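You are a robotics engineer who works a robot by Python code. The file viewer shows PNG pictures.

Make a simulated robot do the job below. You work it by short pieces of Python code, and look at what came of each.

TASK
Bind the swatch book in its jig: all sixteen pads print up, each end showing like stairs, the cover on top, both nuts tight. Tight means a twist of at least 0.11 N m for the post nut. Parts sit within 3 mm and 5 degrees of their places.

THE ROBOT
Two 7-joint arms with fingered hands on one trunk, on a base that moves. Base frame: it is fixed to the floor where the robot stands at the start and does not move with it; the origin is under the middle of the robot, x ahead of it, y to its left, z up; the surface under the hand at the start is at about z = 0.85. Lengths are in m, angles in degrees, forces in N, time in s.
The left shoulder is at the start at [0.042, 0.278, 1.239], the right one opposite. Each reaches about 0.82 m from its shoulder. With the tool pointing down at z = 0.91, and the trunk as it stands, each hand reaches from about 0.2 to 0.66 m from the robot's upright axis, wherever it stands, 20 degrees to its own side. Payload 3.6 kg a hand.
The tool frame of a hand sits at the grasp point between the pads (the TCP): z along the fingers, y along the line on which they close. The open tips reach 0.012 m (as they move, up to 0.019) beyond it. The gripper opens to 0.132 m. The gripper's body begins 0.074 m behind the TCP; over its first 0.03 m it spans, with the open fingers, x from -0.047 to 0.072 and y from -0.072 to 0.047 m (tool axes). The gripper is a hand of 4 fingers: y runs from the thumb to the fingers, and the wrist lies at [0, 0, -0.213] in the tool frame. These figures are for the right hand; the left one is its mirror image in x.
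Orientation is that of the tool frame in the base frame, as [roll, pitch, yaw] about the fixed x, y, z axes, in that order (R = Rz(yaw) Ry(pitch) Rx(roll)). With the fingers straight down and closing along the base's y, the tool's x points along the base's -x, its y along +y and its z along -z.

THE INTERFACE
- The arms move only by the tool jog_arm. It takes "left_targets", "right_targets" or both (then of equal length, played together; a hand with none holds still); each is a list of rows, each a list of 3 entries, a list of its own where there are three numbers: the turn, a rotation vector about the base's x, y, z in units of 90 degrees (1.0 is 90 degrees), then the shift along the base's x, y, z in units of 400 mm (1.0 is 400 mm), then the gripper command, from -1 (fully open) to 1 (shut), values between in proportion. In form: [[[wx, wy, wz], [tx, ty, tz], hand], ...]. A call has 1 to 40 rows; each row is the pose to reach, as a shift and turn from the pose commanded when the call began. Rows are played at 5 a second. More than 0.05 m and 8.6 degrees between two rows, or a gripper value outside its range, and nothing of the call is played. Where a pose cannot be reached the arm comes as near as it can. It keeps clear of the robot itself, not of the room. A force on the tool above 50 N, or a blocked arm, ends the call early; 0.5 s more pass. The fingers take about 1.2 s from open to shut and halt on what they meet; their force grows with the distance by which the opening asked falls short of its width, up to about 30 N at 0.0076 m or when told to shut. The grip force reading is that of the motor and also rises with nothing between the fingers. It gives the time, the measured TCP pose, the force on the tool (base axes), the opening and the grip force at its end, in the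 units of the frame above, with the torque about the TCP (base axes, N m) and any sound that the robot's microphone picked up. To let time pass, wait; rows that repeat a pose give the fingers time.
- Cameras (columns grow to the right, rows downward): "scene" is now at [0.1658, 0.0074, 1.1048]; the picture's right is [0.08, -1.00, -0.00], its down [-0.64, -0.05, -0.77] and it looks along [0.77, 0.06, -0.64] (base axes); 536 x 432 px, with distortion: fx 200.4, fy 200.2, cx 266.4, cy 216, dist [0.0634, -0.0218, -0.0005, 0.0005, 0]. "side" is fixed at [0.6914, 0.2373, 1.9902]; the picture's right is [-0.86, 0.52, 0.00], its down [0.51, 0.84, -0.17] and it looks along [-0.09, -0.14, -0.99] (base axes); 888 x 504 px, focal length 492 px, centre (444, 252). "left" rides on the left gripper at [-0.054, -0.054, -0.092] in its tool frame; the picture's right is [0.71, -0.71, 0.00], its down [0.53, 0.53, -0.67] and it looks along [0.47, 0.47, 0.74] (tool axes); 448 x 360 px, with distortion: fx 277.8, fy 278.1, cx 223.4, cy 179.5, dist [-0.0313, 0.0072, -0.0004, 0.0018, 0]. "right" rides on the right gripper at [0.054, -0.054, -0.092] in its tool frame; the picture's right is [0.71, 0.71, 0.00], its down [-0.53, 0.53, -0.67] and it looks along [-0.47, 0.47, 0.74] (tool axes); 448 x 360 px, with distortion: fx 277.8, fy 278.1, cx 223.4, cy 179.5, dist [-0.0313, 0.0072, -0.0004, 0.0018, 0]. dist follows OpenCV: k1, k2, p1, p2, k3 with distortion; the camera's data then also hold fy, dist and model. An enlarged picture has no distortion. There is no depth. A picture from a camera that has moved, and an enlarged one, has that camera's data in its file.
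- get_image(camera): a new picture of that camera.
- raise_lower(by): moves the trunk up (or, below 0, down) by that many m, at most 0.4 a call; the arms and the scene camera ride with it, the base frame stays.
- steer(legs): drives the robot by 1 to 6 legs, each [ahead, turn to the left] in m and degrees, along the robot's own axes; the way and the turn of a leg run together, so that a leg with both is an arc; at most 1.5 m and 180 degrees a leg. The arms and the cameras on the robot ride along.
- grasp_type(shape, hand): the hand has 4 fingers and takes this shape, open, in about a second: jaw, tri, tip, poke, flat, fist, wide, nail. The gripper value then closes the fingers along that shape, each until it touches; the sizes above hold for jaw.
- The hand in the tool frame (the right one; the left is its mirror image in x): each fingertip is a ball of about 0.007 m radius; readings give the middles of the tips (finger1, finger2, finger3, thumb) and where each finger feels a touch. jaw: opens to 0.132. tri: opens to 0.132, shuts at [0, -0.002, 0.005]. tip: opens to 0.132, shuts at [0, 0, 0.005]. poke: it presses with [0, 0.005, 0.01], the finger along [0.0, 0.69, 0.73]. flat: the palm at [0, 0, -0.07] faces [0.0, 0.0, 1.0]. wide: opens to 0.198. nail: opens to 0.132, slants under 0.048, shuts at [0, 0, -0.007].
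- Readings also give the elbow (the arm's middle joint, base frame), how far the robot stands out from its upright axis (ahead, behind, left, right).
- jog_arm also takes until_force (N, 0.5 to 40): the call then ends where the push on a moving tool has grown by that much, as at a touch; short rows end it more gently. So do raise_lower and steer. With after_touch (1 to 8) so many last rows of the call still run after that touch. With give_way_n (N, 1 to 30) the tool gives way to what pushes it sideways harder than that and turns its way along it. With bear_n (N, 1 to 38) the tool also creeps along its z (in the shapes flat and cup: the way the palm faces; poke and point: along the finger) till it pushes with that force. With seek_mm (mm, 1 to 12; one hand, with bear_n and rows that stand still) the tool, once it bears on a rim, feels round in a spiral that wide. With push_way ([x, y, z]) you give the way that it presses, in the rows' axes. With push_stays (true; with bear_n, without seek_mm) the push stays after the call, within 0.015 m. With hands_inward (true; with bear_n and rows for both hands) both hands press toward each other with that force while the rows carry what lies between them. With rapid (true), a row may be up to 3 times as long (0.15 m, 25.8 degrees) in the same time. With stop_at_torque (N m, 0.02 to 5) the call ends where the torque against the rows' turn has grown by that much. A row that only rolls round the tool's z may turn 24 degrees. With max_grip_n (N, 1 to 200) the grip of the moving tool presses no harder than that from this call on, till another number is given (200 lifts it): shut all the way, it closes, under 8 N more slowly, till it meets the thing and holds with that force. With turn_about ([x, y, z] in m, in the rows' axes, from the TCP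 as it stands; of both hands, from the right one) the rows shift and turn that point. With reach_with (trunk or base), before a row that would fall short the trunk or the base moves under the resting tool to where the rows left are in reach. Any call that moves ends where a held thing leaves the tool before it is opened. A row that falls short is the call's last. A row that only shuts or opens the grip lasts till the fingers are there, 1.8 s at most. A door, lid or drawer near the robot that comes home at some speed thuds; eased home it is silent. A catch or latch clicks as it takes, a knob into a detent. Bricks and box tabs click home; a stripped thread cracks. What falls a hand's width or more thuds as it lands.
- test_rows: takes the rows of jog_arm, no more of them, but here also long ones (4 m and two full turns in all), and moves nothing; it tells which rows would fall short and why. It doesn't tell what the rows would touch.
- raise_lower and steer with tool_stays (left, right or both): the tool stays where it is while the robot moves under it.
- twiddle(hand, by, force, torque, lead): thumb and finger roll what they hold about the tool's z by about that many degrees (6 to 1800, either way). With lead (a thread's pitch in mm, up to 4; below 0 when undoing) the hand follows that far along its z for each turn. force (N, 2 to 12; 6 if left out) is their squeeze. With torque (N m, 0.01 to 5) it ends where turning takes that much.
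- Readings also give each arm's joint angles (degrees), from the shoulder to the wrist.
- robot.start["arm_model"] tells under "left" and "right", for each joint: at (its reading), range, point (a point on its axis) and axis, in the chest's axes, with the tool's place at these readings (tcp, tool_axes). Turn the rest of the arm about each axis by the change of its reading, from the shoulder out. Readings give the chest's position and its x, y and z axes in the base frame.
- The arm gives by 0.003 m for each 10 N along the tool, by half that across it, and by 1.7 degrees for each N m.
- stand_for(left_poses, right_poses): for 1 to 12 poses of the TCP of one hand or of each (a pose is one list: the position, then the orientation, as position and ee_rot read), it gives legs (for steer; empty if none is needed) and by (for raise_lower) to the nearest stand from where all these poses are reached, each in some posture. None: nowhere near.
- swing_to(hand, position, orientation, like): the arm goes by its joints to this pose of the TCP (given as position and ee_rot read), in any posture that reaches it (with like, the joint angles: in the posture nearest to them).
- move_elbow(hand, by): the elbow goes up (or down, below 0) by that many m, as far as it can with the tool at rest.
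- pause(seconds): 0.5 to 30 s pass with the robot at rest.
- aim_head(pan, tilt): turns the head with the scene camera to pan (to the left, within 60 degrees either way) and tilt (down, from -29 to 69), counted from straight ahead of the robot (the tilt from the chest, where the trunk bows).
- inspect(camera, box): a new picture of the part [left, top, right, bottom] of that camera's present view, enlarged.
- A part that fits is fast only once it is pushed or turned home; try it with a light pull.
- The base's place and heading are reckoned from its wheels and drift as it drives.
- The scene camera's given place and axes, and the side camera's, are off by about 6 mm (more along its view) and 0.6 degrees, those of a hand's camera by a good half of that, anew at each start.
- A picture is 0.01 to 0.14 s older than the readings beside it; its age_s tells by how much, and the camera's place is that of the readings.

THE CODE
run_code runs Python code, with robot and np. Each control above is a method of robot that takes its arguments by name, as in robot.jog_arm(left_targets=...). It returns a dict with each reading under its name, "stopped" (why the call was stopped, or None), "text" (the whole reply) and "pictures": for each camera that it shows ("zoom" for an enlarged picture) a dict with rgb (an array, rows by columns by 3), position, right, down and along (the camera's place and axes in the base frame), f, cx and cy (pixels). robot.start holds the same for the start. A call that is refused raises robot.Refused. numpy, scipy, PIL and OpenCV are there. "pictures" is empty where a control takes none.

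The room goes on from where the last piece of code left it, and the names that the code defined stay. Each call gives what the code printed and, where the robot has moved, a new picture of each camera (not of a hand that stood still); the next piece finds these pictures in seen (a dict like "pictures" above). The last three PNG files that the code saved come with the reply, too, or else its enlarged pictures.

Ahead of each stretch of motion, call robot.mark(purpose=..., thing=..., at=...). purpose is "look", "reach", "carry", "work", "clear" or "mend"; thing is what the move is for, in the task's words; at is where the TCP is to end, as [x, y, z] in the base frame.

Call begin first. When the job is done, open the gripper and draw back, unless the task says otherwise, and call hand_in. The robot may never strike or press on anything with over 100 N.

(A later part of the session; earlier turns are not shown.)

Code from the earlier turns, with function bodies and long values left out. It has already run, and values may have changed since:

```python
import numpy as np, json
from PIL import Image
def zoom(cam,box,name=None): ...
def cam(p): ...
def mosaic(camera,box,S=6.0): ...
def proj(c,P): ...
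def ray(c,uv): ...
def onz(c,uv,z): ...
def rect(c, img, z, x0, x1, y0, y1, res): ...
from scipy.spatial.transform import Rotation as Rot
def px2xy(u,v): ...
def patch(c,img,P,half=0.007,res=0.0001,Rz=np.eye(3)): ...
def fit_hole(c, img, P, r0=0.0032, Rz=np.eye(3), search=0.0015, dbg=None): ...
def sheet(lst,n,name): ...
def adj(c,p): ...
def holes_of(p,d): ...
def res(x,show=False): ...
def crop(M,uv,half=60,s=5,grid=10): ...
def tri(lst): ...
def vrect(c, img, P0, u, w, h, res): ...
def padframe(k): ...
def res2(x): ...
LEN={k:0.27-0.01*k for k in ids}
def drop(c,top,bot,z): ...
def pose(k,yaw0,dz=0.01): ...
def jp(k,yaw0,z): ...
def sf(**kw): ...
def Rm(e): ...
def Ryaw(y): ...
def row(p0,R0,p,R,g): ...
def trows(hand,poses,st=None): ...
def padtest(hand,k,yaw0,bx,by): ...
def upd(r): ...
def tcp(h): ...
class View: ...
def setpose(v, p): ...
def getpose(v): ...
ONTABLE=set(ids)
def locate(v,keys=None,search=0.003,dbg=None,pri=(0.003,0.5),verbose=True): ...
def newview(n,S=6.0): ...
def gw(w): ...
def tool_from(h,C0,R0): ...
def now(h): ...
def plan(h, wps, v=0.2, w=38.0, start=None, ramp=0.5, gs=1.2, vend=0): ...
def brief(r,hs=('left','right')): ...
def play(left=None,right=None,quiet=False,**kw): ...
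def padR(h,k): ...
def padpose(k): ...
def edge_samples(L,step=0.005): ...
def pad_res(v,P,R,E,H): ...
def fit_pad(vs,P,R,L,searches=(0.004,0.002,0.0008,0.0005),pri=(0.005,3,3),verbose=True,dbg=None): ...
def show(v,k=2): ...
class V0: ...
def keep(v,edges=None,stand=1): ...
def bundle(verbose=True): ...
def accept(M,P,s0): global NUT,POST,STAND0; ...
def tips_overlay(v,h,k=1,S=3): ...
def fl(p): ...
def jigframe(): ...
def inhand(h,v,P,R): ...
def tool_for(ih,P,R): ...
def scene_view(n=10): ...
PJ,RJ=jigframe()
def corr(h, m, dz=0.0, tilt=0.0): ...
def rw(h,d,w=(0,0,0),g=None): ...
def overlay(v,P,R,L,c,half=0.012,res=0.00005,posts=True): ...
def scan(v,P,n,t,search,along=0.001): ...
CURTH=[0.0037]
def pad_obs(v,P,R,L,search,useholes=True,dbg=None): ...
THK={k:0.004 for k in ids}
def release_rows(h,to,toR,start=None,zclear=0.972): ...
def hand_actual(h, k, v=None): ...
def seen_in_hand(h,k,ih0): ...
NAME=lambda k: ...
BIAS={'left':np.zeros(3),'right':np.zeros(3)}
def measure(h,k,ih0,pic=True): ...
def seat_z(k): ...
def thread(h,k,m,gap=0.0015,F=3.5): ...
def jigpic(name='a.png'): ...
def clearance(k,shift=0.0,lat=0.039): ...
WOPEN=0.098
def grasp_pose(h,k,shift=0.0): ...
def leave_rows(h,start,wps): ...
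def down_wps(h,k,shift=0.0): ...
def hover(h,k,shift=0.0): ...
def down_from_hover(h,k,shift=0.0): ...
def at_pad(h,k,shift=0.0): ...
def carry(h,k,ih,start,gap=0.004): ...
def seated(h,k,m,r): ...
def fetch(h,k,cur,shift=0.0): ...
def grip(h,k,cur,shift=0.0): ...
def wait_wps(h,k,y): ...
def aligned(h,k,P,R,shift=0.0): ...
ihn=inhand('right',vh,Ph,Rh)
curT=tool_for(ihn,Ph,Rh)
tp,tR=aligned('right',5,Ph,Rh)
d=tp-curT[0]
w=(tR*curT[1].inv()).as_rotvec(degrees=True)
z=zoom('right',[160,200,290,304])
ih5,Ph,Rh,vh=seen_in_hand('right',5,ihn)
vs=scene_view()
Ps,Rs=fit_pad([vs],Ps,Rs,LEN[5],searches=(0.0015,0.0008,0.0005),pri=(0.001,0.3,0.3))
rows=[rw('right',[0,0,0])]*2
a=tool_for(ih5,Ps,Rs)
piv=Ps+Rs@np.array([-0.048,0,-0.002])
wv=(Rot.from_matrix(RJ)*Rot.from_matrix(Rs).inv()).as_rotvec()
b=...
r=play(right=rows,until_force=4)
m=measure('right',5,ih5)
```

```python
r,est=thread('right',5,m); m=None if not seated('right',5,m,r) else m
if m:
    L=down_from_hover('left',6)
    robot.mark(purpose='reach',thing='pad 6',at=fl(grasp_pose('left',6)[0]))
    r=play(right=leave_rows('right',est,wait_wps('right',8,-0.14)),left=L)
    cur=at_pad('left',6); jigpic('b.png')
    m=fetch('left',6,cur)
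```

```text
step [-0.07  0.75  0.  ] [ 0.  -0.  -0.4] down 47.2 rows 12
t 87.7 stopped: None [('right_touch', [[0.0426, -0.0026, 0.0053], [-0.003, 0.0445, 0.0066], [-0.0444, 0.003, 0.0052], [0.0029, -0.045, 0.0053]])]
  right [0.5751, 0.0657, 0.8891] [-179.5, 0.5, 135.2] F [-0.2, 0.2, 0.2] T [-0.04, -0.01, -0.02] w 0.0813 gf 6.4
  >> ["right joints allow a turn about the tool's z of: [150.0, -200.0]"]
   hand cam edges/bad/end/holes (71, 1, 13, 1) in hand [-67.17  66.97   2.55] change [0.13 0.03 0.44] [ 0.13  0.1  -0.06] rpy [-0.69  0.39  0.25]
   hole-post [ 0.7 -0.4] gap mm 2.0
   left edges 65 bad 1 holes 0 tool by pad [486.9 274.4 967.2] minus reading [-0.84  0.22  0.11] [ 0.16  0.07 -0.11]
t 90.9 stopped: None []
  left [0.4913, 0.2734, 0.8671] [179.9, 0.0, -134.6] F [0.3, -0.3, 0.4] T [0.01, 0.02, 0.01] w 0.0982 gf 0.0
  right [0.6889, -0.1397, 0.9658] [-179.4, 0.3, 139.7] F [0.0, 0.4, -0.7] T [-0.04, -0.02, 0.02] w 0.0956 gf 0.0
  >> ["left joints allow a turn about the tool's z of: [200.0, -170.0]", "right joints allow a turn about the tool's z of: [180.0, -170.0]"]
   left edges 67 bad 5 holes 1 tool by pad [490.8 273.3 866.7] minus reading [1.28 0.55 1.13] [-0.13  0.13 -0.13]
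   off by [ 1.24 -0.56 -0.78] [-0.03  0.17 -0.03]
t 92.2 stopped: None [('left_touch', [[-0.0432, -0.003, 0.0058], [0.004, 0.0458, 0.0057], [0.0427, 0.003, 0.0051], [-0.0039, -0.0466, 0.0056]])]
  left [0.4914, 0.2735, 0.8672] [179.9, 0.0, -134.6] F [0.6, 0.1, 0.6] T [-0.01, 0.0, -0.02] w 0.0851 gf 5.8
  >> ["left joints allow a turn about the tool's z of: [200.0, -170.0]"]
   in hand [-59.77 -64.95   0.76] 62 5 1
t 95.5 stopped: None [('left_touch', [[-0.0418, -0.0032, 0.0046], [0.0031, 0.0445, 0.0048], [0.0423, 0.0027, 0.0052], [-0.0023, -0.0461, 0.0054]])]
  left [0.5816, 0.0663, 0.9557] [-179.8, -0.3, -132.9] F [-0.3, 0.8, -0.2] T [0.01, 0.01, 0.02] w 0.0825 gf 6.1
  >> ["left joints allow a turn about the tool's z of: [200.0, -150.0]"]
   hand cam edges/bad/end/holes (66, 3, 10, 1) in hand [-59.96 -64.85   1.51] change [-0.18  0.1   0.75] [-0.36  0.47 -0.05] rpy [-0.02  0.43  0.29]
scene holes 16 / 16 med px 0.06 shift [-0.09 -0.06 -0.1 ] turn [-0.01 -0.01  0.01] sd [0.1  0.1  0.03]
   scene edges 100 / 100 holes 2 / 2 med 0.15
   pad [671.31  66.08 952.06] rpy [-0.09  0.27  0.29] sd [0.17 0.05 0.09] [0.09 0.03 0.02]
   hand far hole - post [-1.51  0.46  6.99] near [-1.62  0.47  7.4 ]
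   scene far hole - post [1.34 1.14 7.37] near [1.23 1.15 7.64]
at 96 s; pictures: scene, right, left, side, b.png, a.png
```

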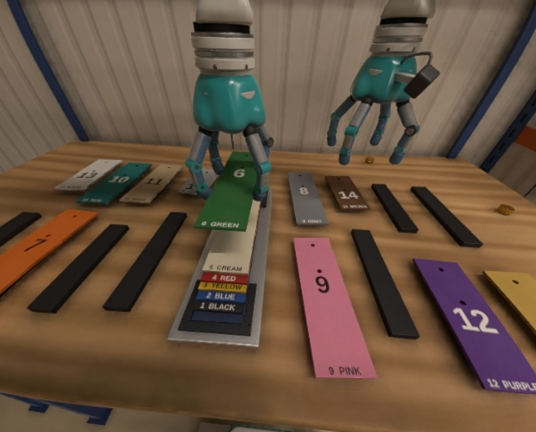

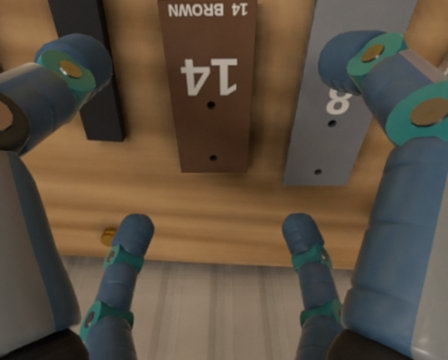

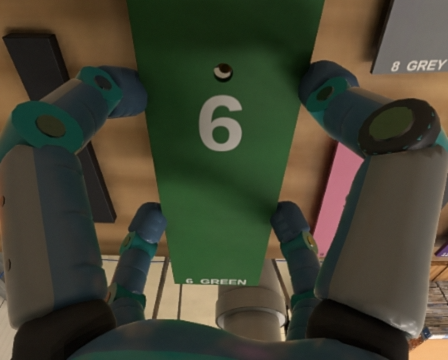

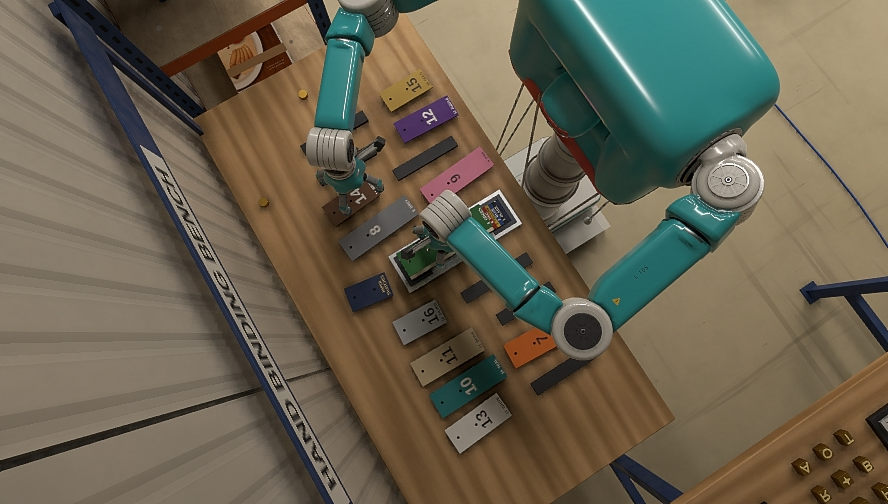

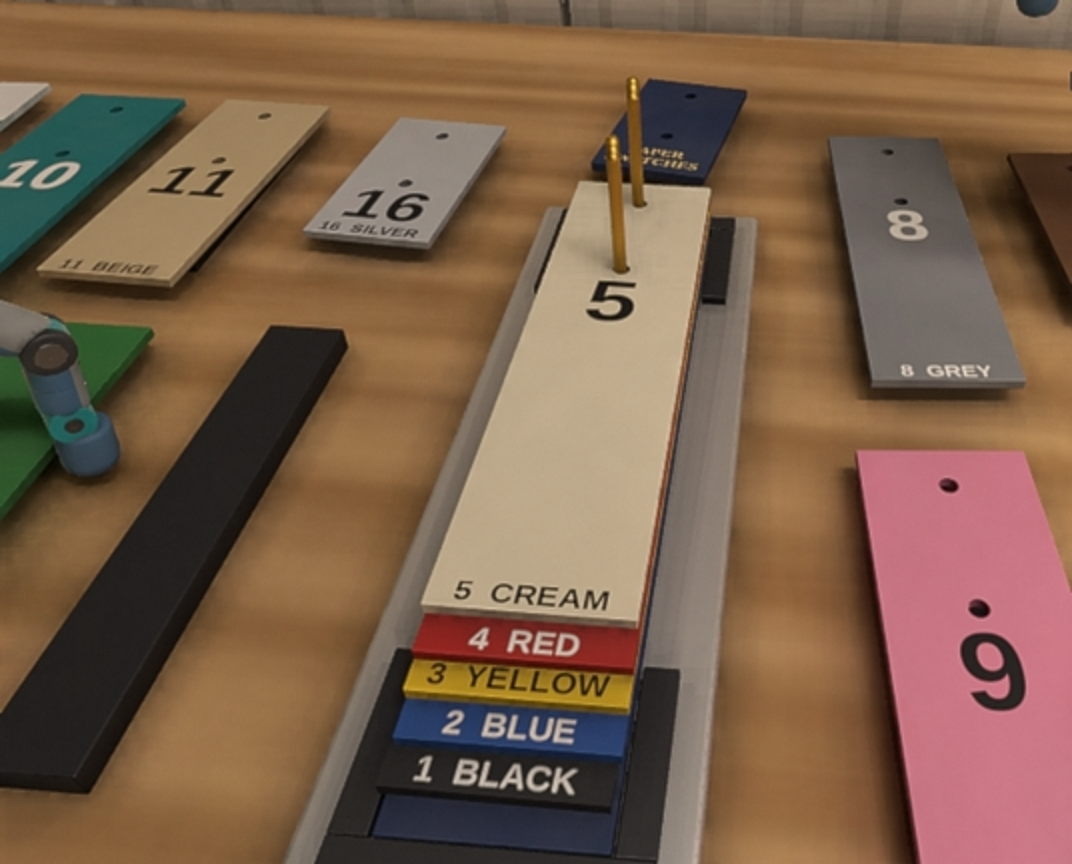

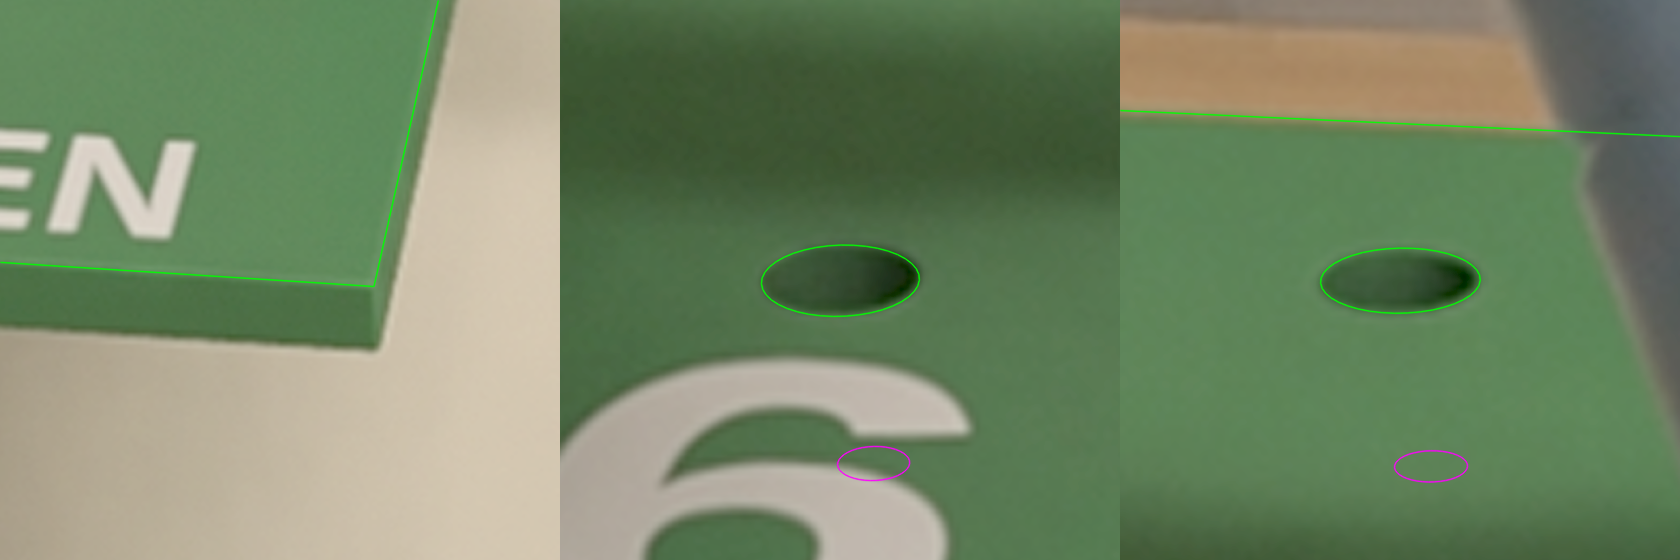

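```python
BIAS['left']=np.array([-0.0012,0,0])
def enter(h,k,m,F=3.0):
    d,w,tp=corr(h,m); free=m['P'][2]-THK[k]-POST['far'][2]
    D=min(free+0.0065,m['P'][2]-seat_z(k)-0.003); n=int(np.ceil((D-0.0005)/0.002)); zs=np.linspace(0.0005,D,n+1)
    robot.mark(purpose='carry',thing=NAME(k),at=fl(tp-[0,0,m['P'][2]-seat_z(k)]))
    print('   step',(d*1e3).round(2),w.round(2),'down',round(D*1e3,1))
    return play(**{h:[rw(h,d-[0,0,z],w) for z in zs]},until_force=F)
def place(h,k,m):
    r=enter(h,k,m); m=measure(h,k,m['ih'])
    e=Rot.from_matrix(m['Rh']).as_euler('xyz',degrees=True); off=(m['P']-POST['far'])
    if r['stopped'] or np.abs(e[:2]).max()>1.6 or np.abs(off[:2]).max()>0.0013 or off[2]>0.0: print('CHECK entry'); return False,m,None
    r,est=thread(h,k,m)
    return seated(h,k,m,r),m,est
ok,m,est=place('left',6,m)
if ok:
    robot.mark(purpose='reach',thing='pad 7',at=fl(grasp_pose('left',7)[0]))
    r=play(left=leave_rows('left',est,down_wps('left',7)))
    cur=at_pad('left',7); jigpic('b.png')
    m=fetch('left',7,cur)
```

```text
step [-1.28 -1.16  0.  ] [-0.    0.    0.01] down 9.9
t 97.2 stopped: None [('left_touch', [[-0.0425, -0.0021, 0.0047], [0.0034, 0.0451, 0.0054], [0.0429, 0.0027, 0.0048], [-0.0028, -0.0455, 0.0047]])]
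  left [0.5799, 0.0659, 0.9449] [-179.8, -0.2, -132.9] F [0.0, 0.6, -0.7] T [-0.01, 0.01, 0.02] w 0.0825 gf 5.9
  >> ["left joints allow a turn about the tool's z of: [200.0, -150.0]"]
   hand cam edges/bad/end/holes (62, 5, 7, 1) in hand [-59.95 -65.03   1.4 ] change [ 0.01 -0.18 -0.11] [-0.54 -0.66  0.  ] rpy [0.8  0.35 0.42]
scene holes 16 / 16 med px 0.06 shift [-0.09 -0.09 -0.11] turn [-0.01 -0.01  0.01] sd [0.09 0.1  0.03]
   scene edges 102 / 103 holes 0 / 0 med 0.18
   pad [670.23  64.83 942.68] rpy [-0.23  0.29  0.3 ] sd [0.32 0.1  0.16] [0.11 0.05 0.03]
   hand far hole - post [-0.85 -1.08 -2.1 ] near [-0.96 -1.17 -1.75]
   scene far hole - post [ 0.26 -0.11 -2.01] near [ 0.15 -0.11 -1.71]
   step [-0.2   0.11  0.  ] [-0.  0.  0.] down 50.9 rows 13
t 100.3 stopped: None [('left_touch', [[-0.0414, -0.0032, 0.0058], [0.0032, 0.045, 0.0058], [0.043, 0.0031, 0.0044], [-0.0038, -0.0469, 0.0052]])]
  left [0.5784, 0.0647, 0.8937] [-179.8, -0.2, -132.9] F [-0.4, 0.5, 0.0] T [0.03, 0.03, 0.0] w 0.0816 gf 5.7
  >> ["left joints allow a turn about the tool's z of: [200.0, -160.0]"]
   hand cam edges/bad/end/holes (71, 2, 14, 0) in hand [-58.56 -63.37   0.18] change [ 1.39  1.67 -1.22] [ 1.01  0.09 -0.03] rpy [ 0.13 -0.24  0.44]
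   hole-post [-4.1 -1.5] gap mm 3.5
t 105.5 stopped: None []
  left [0.4846, 0.3585, 0.8684] [179.2, 0.5, -138.2] F [-0.3, 0.2, 0.0] T [-0.01, -0.01, 0.04] w 0.0946 gf 0.0
  >> ["left joints allow a turn about the tool's z of: [180.0, -170.0]"]
   left edges 69 bad 2 holes 0 tool by pad [486.  359.8 867.8] minus reading [0.84 0.58 0.47] [-1.07  0.08 -0.16]
   off by [-1.63 -0.9   0.41] [0.8  0.26 0.19]
t 106.6 stopped: None [('left_touch', [[-0.0428, -0.0029, 0.0062], [0.0033, 0.0437, 0.0046], [0.0435, 0.0039, 0.0053], [-0.0027, -0.0467, 0.0045]])]
  left [0.4847, 0.3583, 0.8685] [179.3, 0.5, -138.2] F [-0.1, -0.1, -0.6] T [0.01, 0.02, -0.01] w 0.083 gf 6.4
  >> ["left joints allow a turn about the tool's z of: [180.0, -170.0]"]
   in hand [-58.84 -62.11   1.84] 61 3 0
t 110.3 stopped: None [('left_touch', [[-0.0427, -0.0031, 0.0054], [0.0027, 0.0442, 0.0052], [0.044, 0.0029, 0.0042], [-0.0029, -0.046, 0.005]])]
  left [0.5826, 0.0657, 0.9543] [179.9, -0.2, -134.0] F [0.2, -0.4, -0.6] T [-0.02, -0.04, 0.01] w 0.0819 gf 5.8
  >> ["left joints allow a turn about the tool's z of: [200.0, -150.0]"]
   hand cam edges/bad/end/holes (66, 3, 14, 1) in hand [-58.98 -62.2    2.22] change [-0.13 -0.09  0.38] [0.69 0.92 0.07] rpy [-1.11 -0.02  0.15]
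scene holes 16 / 16 med px 0.06 shift [ 0.02 -0.04 -0.1 ] turn [-0.01 -0.01  0.01] sd [0.09 0.13 0.04]
   scene edges 99 / 100 holes 2 / 2 med 0.19
   pad [670.63  65.01 951.49] rpy [-0.95 -0.15  0.12] sd [0.18 0.06 0.09] [0.1  0.03 0.02]
   hand far hole - post [-1.18 -1.29  6.88] near [-1.29 -1.16  6.91]
   scene far hole - post [0.65 0.07 6.8 ] near [0.54 0.22 6.72]
at 110 s; pictures: scene, side, b.png, a.png
```

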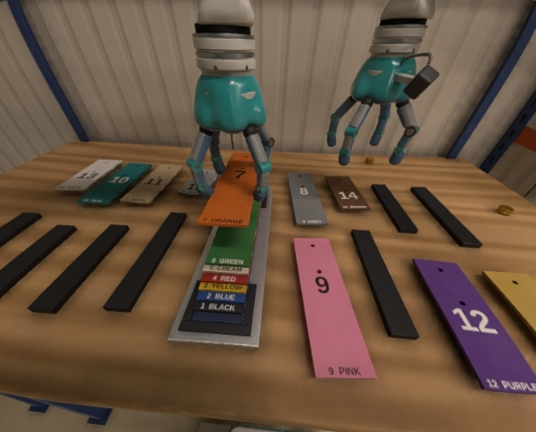

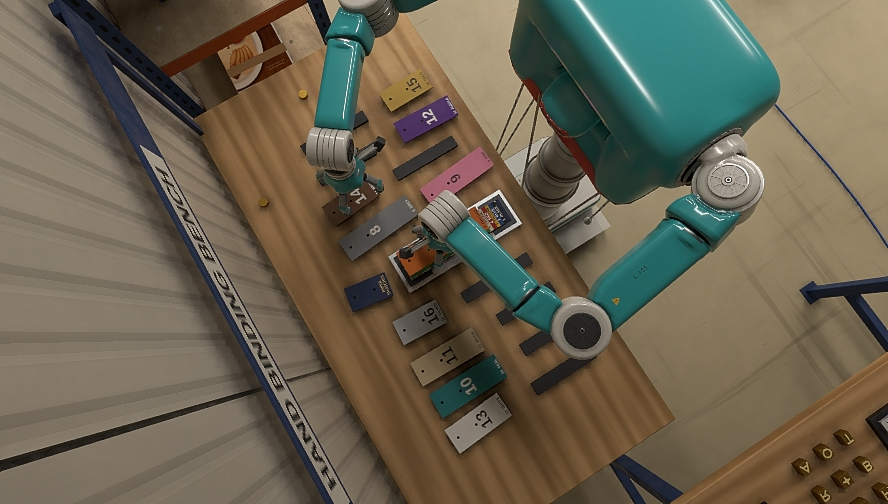

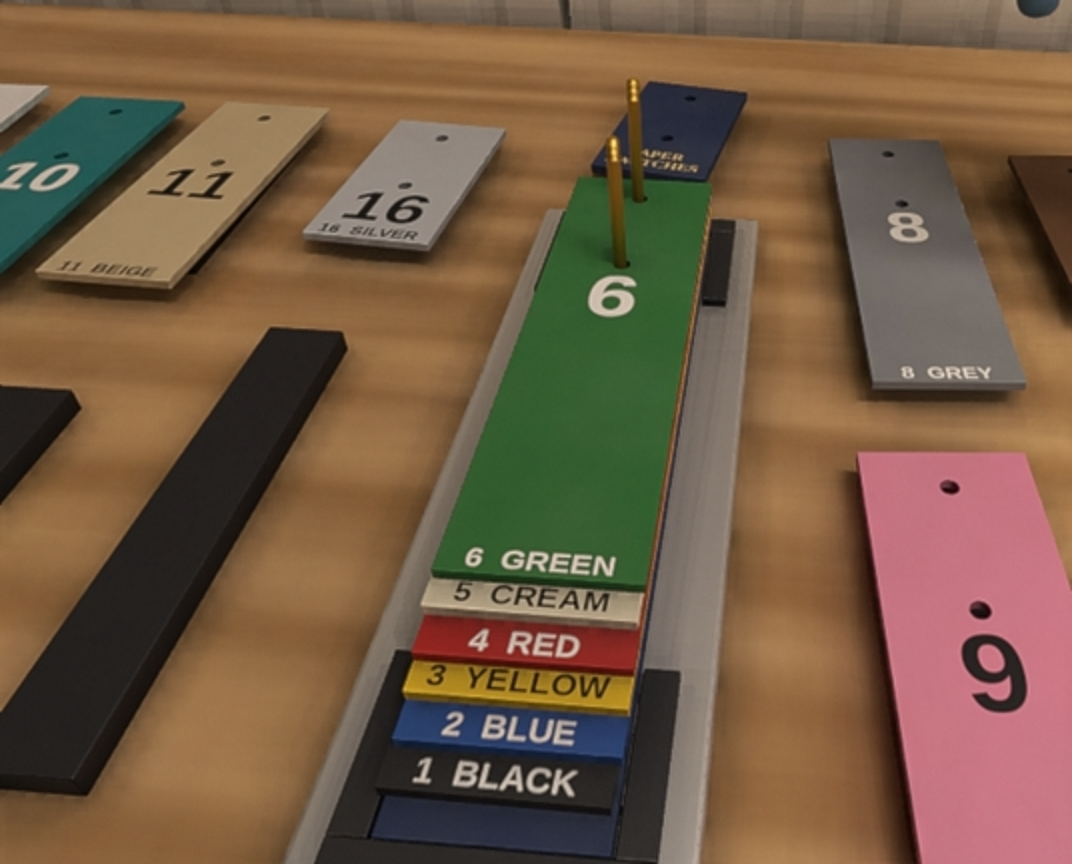

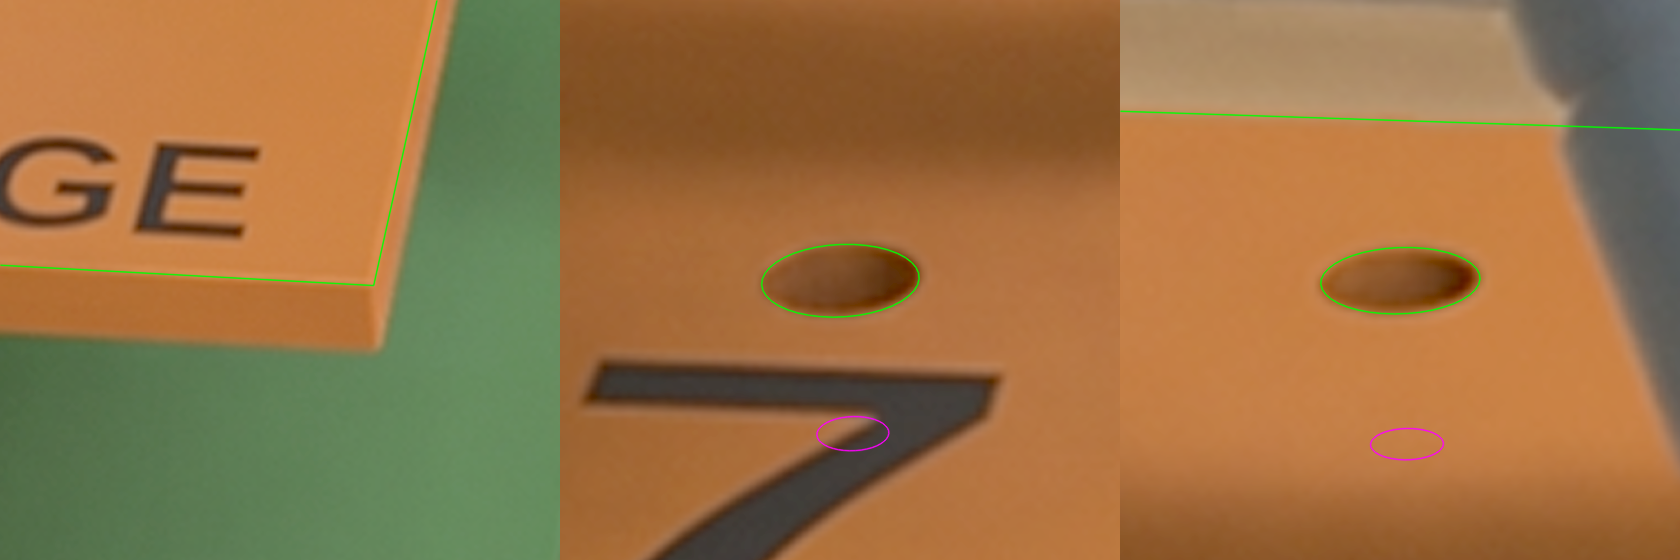

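```python
def place(h,k,m):
    r=enter(h,k,m); m=measure(h,k,m['ih'])
    e=Rot.from_matrix(m['Rh']).as_euler('xyz',degrees=True); off=(m['P']-POST['far'])
    if r['stopped'] or abs(e[1])>1.6 or abs(e[0])>2.2 or np.abs(off[:2]).max()>0.0013 or off[2]>0.0: print('CHECK entry'); return False,m,None
    r,est=thread(h,k,m)
    return seated(h,k,m,r),m,(est[0],now(h)[1])
ok,m,est=place('left',7,m)
if ok:
    cur=hand_actual('right',14)
    g,R=grasp_pose('right',8)
    Rr_=plan('right',[(g+[0,0,0.075],R,gw(WOPEN),0.04,0.1),(g+[0,0,0.02],None,None,0.005,0.15),(g,None,None,0,0.06)],start=cur)
    L=leave_rows('left',est,hover('left',10))
    Rr_=[rw('right',[0,0,0])]*6+Rr_; print(len(L),len(Rr_))
    robot.mark(purpose='reach',thing='pad 8',at=fl(g))
    r=play(left=L,right=Rr_)
    cur=at_pad('right',8); jigpic('b.png')
    m=fetch('right',8,cur)
```

```text
step [-0.6  -0.34  0.  ] [0.   0.   0.18] down 9.3
t 112.0 stopped: None [('left_touch', [[-0.0428, -0.0035, 0.0046], [0.0029, 0.0437, 0.0051], [0.0436, 0.0029, 0.0051], [-0.0028, -0.0456, 0.0047]])]
  left [0.5826, 0.0655, 0.9455] [179.9, -0.2, -134.0] F [-0.3, 0.2, 0.8] T [0.01, -0.04, -0.02] w 0.0819 gf 6.1
  >> ["left joints allow a turn about the tool's z of: [200.0, -150.0]"]
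   hand cam edges/bad/end/holes (66, 2, 14, 0) in hand [-58.99 -62.07   2.09] change [-0.01  0.13 -0.13] [-0.01 -0.08 -0.03] rpy [-1.12 -0.03  0.25]
scene holes 16 / 16 med px 0.07 shift [ 0.03 -0.07 -0.1 ] turn [-0.01 -0.01  0.  ] sd [0.09 0.13 0.04]
   scene edges 102 / 103 holes 0 / 0 med 0.15
   pad [669.86  65.01 942.95] rpy [-0.94 -0.15  0.16] sd [0.21 0.08 0.12] [0.1  0.04 0.02]
   hand far hole - post [-1.93 -0.7  -1.29] near [-2.04 -0.65 -1.26]
   scene far hole - post [-0.12  0.07 -1.74] near [-0.23  0.19 -1.82]
   step [ 0.17 -0.28  0.  ] [-0.   -0.    0.14] down 46.5 rows 12
t 114.9 stopped: None [('left_touch', [[-0.0424, -0.0031, 0.0051], [0.0038, 0.0441, 0.005], [0.043, 0.0029, 0.005], [-0.0031, -0.0466, 0.0055]])]
  left [0.5825, 0.065, 0.8986] [180.0, -0.4, -133.6] F [-0.5, 0.4, -0.8] T [-0.02, 0.0, 0.03] w 0.0819 gf 5.6
  >> ["left joints allow a turn about the tool's z of: [200.0, -160.0]"]
   hand cam edges/bad/end/holes (65, 3, 14, 0) in hand [-58.67 -61.79   2.12] change [0.32 0.28 0.03] [-0.13 -0.19 -0.01] rpy [-0.82  0.04  0.63]
   hole-post [-1.1  0.1] gap mm 0.5
   right edges 64 bad 0 holes 2 tool by pad [ 690.2 -138.8  968.2] minus reading [ 1.06 -0.71  0.98] [-0.01  0.13 -0.01]
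16 16
t 119.5 stopped: None []
  left [0.6988, 0.3607, 0.9693] [179.9, 0.1, -134.6] F [0.0, -0.2, 0.2] T [0.02, -0.01, -0.01] w 0.0973 gf 0.0
  right [0.6896, -0.0548, 0.8662] [179.7, -0.2, 140.2] F [-0.7, 0.0, -0.6] T [0.02, -0.02, 0.03] w 0.0956 gf 0.1
  >> ["left joints allow a turn about the tool's z of: [150.0, -190.0]", "right joints allow a turn about the tool's z of: [180.0, -170.0]"]
   right edges 74 bad 0 holes 2 tool by pad [689.3 -54.7 867.8] minus reading [ 1.14 -1.25 -0.11] [-0.07 -0.04  0.04]
   off by [ 0.06 -0.74  0.35] [ 0.39 -0.01  0.25]
t 120.8 stopped: None [('right_touch', [[0.0424, -0.0027, 0.0047], [-0.0033, 0.0437, 0.0057], [-0.0437, 0.0029, 0.005], [0.003, -0.0459, 0.0049]])]
  right [0.6896, -0.0549, 0.8664] [179.7, -0.2, 140.2] F [-0.3, 0.5, -1.0] T [-0.01, 0.05, 0.01] w 0.0824 gf 5.8
  >> ["right joints allow a turn about the tool's z of: [180.0, -170.0]"]
   in hand [-55.25  55.9    2.46] 66 4 2
t 123.6 stopped: None [('right_touch', [[0.0424, -0.0032, 0.005], [-0.0033, 0.044, 0.0048], [-0.0439, 0.0027, 0.0044], [0.0035, -0.0462, 0.0051]])]
  right [0.5917, 0.0651, 0.9537] [-179.6, 0.0, 134.6] F [-0.1, -0.2, -1.3] T [0.03, -0.02, 0.02] w 0.082 gf 6.2
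  >> ["right joints allow a turn about the tool's z of: [150.0, -200.0]"]
   hand cam edges/bad/end/holes (65, 3, 14, 2) in hand [-55.27  56.14   2.67] change [-0.02  0.24  0.21] [ 0.17 -0.43 -0.06] rpy [-0.63  0.11  0.48]
scene holes 13 / 13 med px 0.04 shift [ 0.03 -0.03  0.03] turn [0.   0.02 0.01] sd [0.09 0.14 0.04]
   scene edges 89 / 90 holes 1 / 1 med 0.2
   pad [670.61  65.42 951.26] rpy [-0.77  0.02  0.39] sd [0.23 0.06 0.11] [0.1  0.03 0.02]
   hand far hole - post [-0.49  0.27  6.7 ] near [-0.6   0.12  6.85]
   scene far hole - post [0.63 0.47 6.57] near [0.52 0.41 6.64]
at 124 s; pictures: scene, right, left, side, b.png, a.png
```

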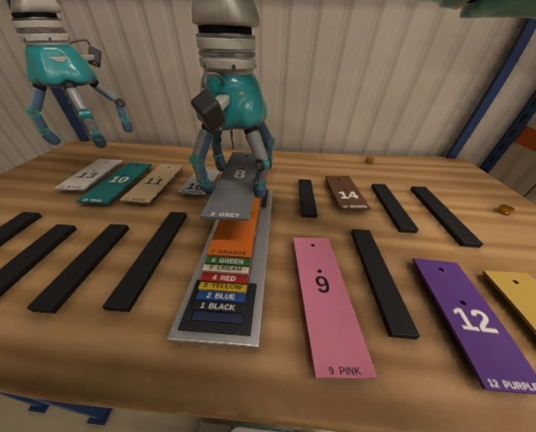

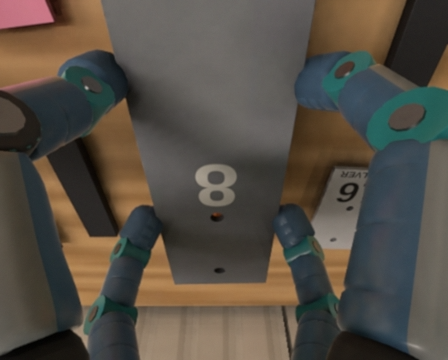

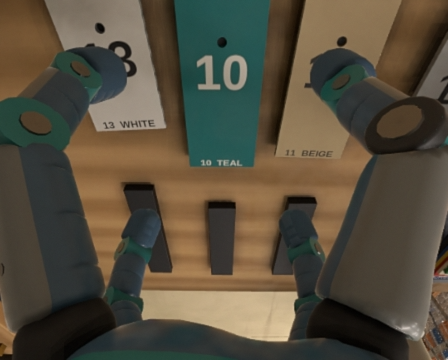

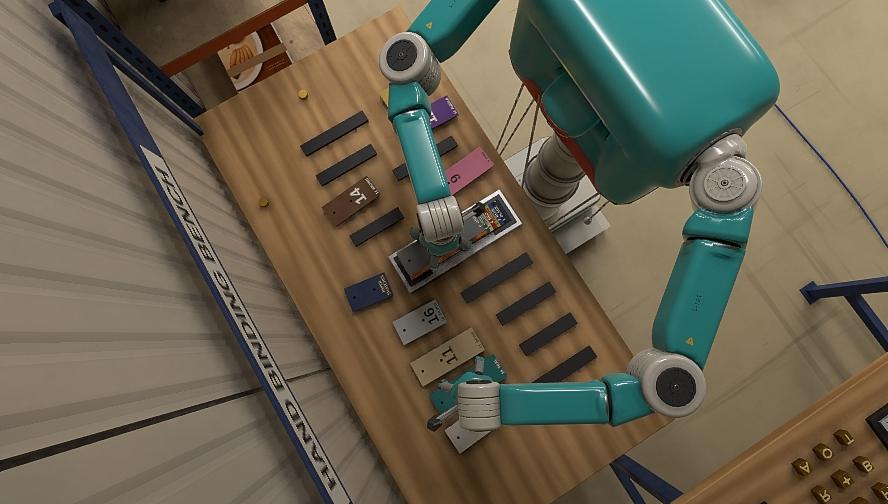

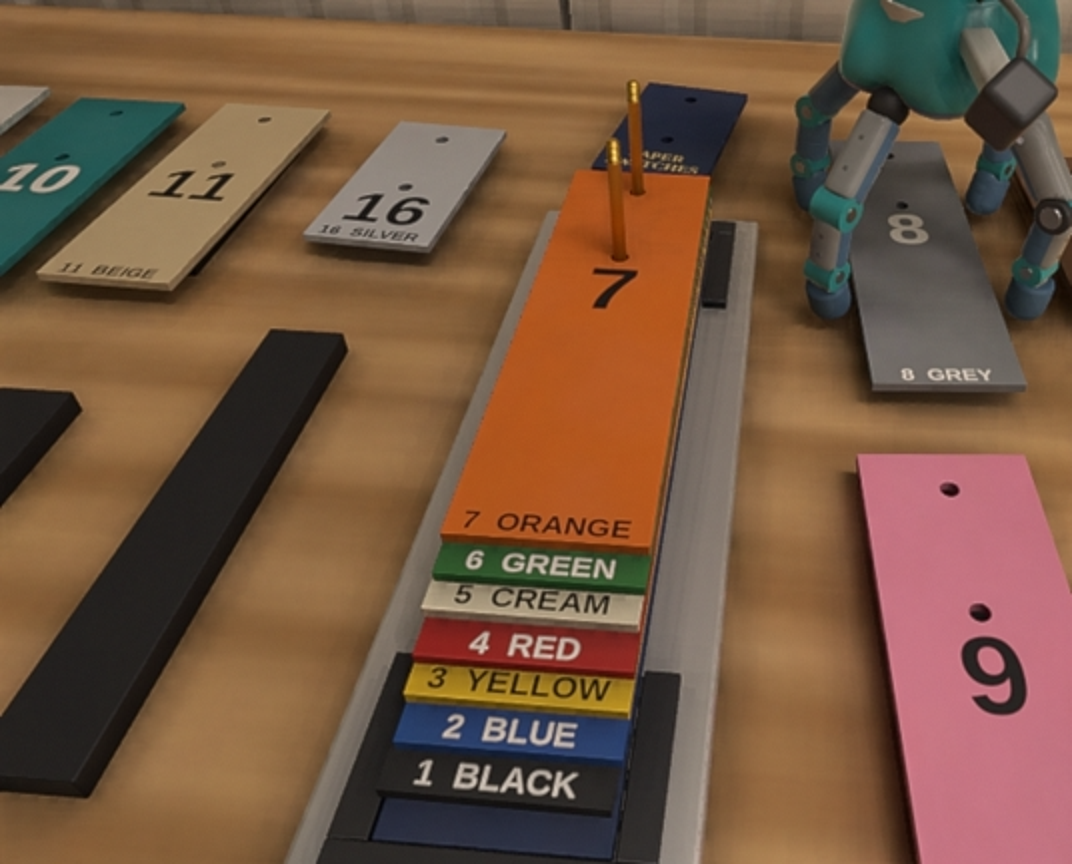

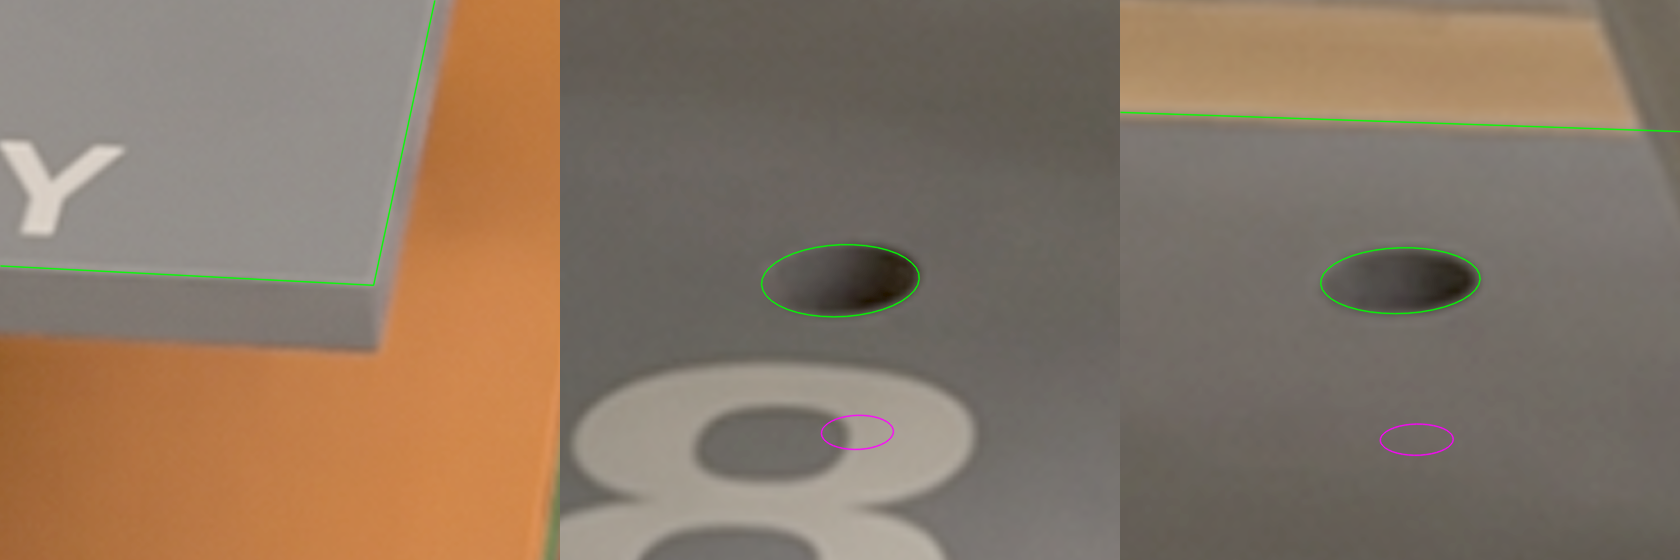

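```python
ok,m,est=place('right',8,m)
if ok:
    rows=leave_rows('right',est,down_wps('right',9)); t_=robot.test_rows(right_targets=rows)['text']; print(t_.split('\n')[0])
    if 'every row' in t_:
        robot.mark(purpose='reach',thing='pad 9',at=fl(grasp_pose('right',9)[0]))
        r=play(right=rows)
        cur=at_pad('right',9); jigpic('b.png')
        m=fetch('right',9,cur)
```

```text
step [-0.57 -0.37  0.  ] [ 0.   -0.   -0.08] down 9.1
t 125.4 stopped: None [('right_touch', [[0.0429, -0.0034, 0.0056], [-0.0035, 0.0439, 0.0047], [-0.0444, 0.0029, 0.0059], [0.003, -0.0458, 0.005]])]
  right [0.5912, 0.0654, 0.9449] [-179.6, 0.0, 134.6] F [0.2, 0.7, -0.7] T [0.01, -0.01, 0.02] w 0.082 gf 5.9
  >> ["right joints allow a turn about the tool's z of: [150.0, -200.0]"]
   hand cam edges/bad/end/holes (65, 3, 14, 0) in hand [-55.49  56.3    2.94] change [-0.22  0.16  0.27] [-0.1   0.48  0.  ] rpy [-0.23  0.26  0.47]
scene holes 11 / 11 med px 0.04 shift [ 0.09 -0.04  0.02] turn [-0.    0.02  0.  ] sd [0.1  0.15 0.04]
   scene edges 91 / 92 holes 0 / 0 med 0.16
   pad [670.18  65.14 941.84] rpy [-0.28  0.18  0.4 ] sd [0.39 0.12 0.2 ] [0.1  0.06 0.04]
   hand far hole - post [ 1.06 -0.03 -3.05] near [ 0.95 -0.17 -2.78]
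   scene far hole - post [ 0.21  0.19 -2.85] near [ 0.09  0.12 -2.64]
   step [-0.15 -0.07  0.  ] [ 0.    0.   -0.09] down 41.8 rows 11
t 128.1 stopped: None [('right_touch', [[0.0437, -0.003, 0.0047], [-0.0027, 0.0438, 0.0047], [-0.044, 0.0032, 0.0042], [0.0029, -0.0462, 0.005]])]
  right [0.5904, 0.0634, 0.9035] [-179.6, 0.0, 134.6] F [0.6, -0.5, -0.4] T [-0.06, -0.01, -0.02] w 0.082 gf 6.2
  >> ["right joints allow a turn about the tool's z of: [150.0, -200.0]"]
   hand cam edges/bad/end/holes (60, 6, 13, 1) in hand [-55.33  56.26   2.84] change [ 0.16 -0.04 -0.1 ] [-0.09  0.11  0.02] rpy [-0.06  0.31  0.39]
   hole-post [-1.5 -0.5] gap mm 2.5
every row is in reach
t 132.7 stopped: None []
  right [0.4667, -0.0641, 0.8681] [179.6, -0.1, 139.9] F [0.4, -0.4, -0.1] T [0.0, 0.02, 0.0] w 0.0954 gf 0.1
  >> ["right joints allow a turn about the tool's z of: [150.0, -230.0]"]
   right edges 71 bad 1 holes 2 tool by pad [467.5 -64.3 867.7] minus reading [-0.79  0.31  0.92] [-0.04  0.06 -0.  ]
   off by [-0.59 -0.62  0.3 ] [ 0.33 -0.34 -0.36]
t 133.8 stopped: None [('right_touch', [[0.0437, -0.0042, 0.0047], [-0.0044, 0.0428, 0.0049], [-0.0452, 0.0041, 0.0061], [0.0044, -0.0471, 0.0062]])]
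  right [0.4667, -0.0642, 0.8683] [179.5, -0.1, 139.9] F [0.3, -0.5, 0.5] T [0.01, 0.01, 0.0] w 0.0857 gf 5.8
  >> ["right joints allow a turn about the tool's z of: [150.0, -230.0]"]
   in hand [-53.38  52.17   2.71] 68 2 2
grip not ok
at 134 s; pictures: scene, right, side, a.png, b.png
```

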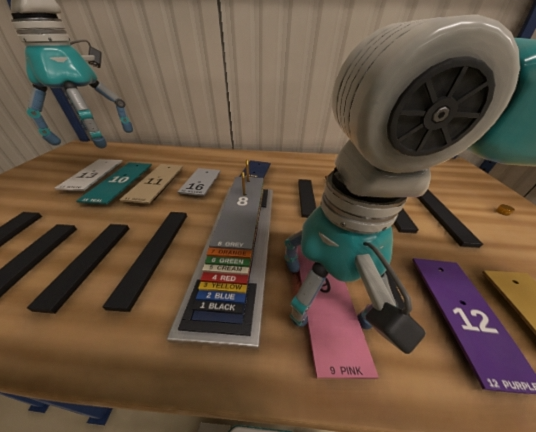

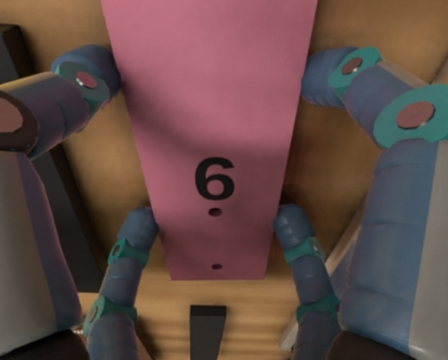

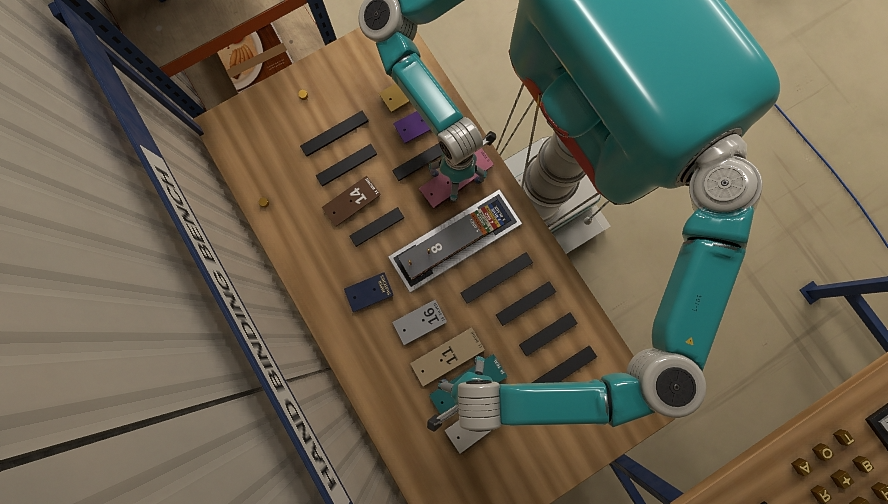

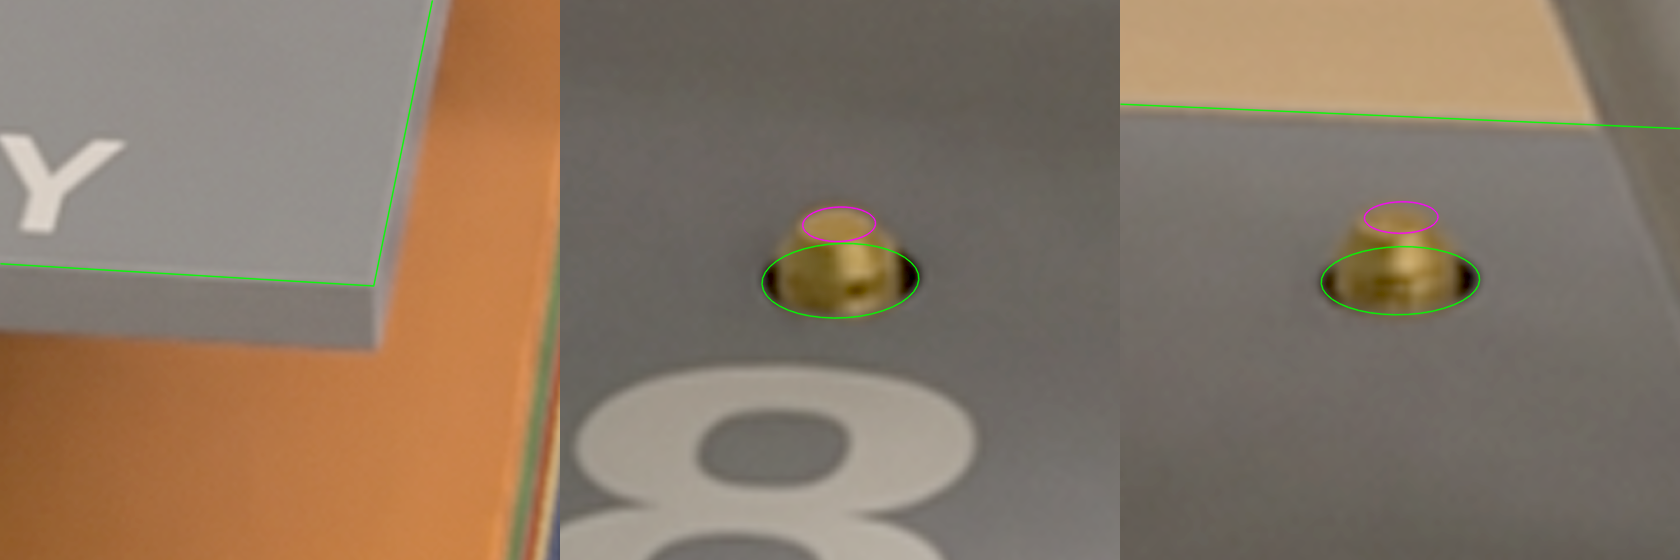

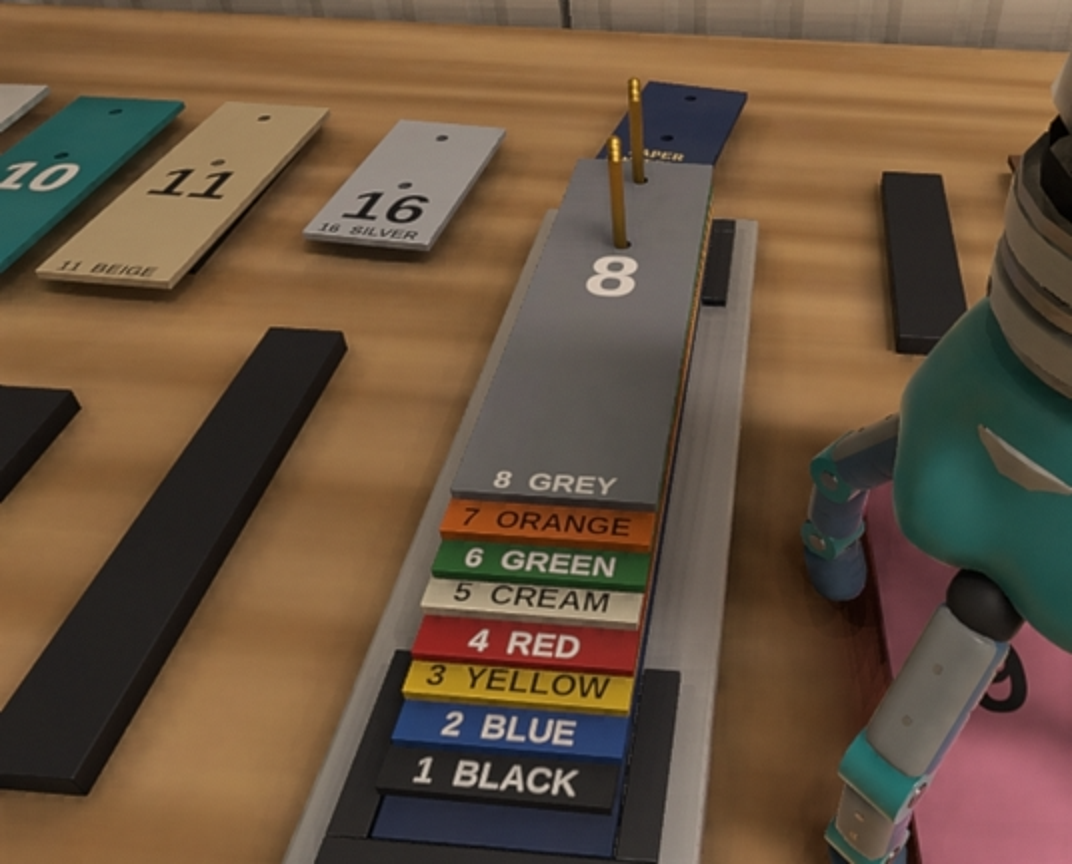

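```python
def grip(h,k,cur,shift=0.0):
    g,R=grasp_pose(h,k,shift); d=g-cur[0]; d[0]=0
    if np.abs(d).max()<0.0009: d=d*0
    robot.mark(purpose='reach',thing=NAME(k),at=fl(g))
    r=play(**{h:([rw(h,d)] if d.any() else [])+[rw(h,d,g=1.0)]},max_grip_n=6)
    nt=lambda r:sum(t is not None for t in r.get(h+'_touch',[]))
    if nt(r)<4 or r[h+'_gripper_force']<4: r=play(**{h:[rw(h,[0,0,0],g=1.0)]*2})
    CURTH[0]=THK[k]; v=newview(h,4); P,R=fit_pad([v],*padpose(k),LEN[k],pri=(0.003,0.3,0.5),verbose=False); ih=inhand(h,v,P,R)
    zc=(ih[0]+ih[1].apply([0.016-LEN[k]/2,0,0]))[2]; print('   in hand',(ih[0]*1e3).round(2),'mid z',round(zc*1e3,2),len(v.last[0]),len(v.lastbad),len(v.last[1]))
    ok=nt(r)==4 and 0.078<r[h+'_grip_width']<0.088 and 0<zc<0.003
    if ok: ONTABLE.discard(k)
    return ok,ih,(cur[0]+d,cur[1])
v=newview('right',4); P,R=fit_pad([v],*padpose(9),LEN[9],pri=(0.003,0.3,0.5),verbose=False); ih=inhand('right',v,P,R); ONTABLE.discard(9)
r=carry('right',9,ih,cur); m=measure('right',9,ih)
for s in(0,0.005,0.01,0.015,0.02,0.025): print(s,clearance(10,s,0.038))
```

```text
t 136.9 stopped: None [('right_touch', [[0.0433, -0.0028, 0.0046], [-0.0032, 0.0423, 0.0046], [-0.046, 0.0031, 0.0049], [0.0031, -0.0466, 0.004]])]
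  right [0.5953, 0.066, 0.954] [179.9, 0.2, 135.3] F [0.0, 0.9, 0.3] T [-0.01, 0.01, -0.03] w 0.0817 gf 6.2
  >> ["right joints allow a turn about the tool's z of: [150.0, -200.0]"]
   hand cam edges/bad/end/holes (64, 2, 14, 2) in hand [-53.57  52.38   2.37] change [-0.19  0.2  -0.35] [-0.04 -0.03 -0.09] rpy [-0.24 -0.06  0.5 ]
scene holes 10 / 10 med px 0.05 shift [ 0.05 -0.06  0.06] turn [0.   0.02 0.01] sd [0.16 0.18 0.04]
   scene edges 90 / 91 holes 2 / 2 med 0.16
   pad [671.63  64.91 952.97] rpy [-0.34 -0.08  0.52] sd [0.4  0.12 0.19] [0.11 0.06 0.04]
   hand far hole - post [ 0.3  -0.1   8.99] near [ 0.19 -0.27  8.99]
   scene far hole - post [ 1.66 -0.04  8.28] near [ 1.55 -0.22  8.27]
0 [np.float64(8.0), np.float64(9.6)]
0.005 [np.float64(8.0), np.float64(9.7)]
0.01 [np.float64(8.3), np.float64(9.9)]
0.015 [np.float64(8.6), np.float64(10.0)]
0.02 [np.float64(8.8), np.float64(10.2)]
0.025 [np.float64(9.1), np.float64(10.3)]
at 137 s; pictures: scene, right, side, a.png
```

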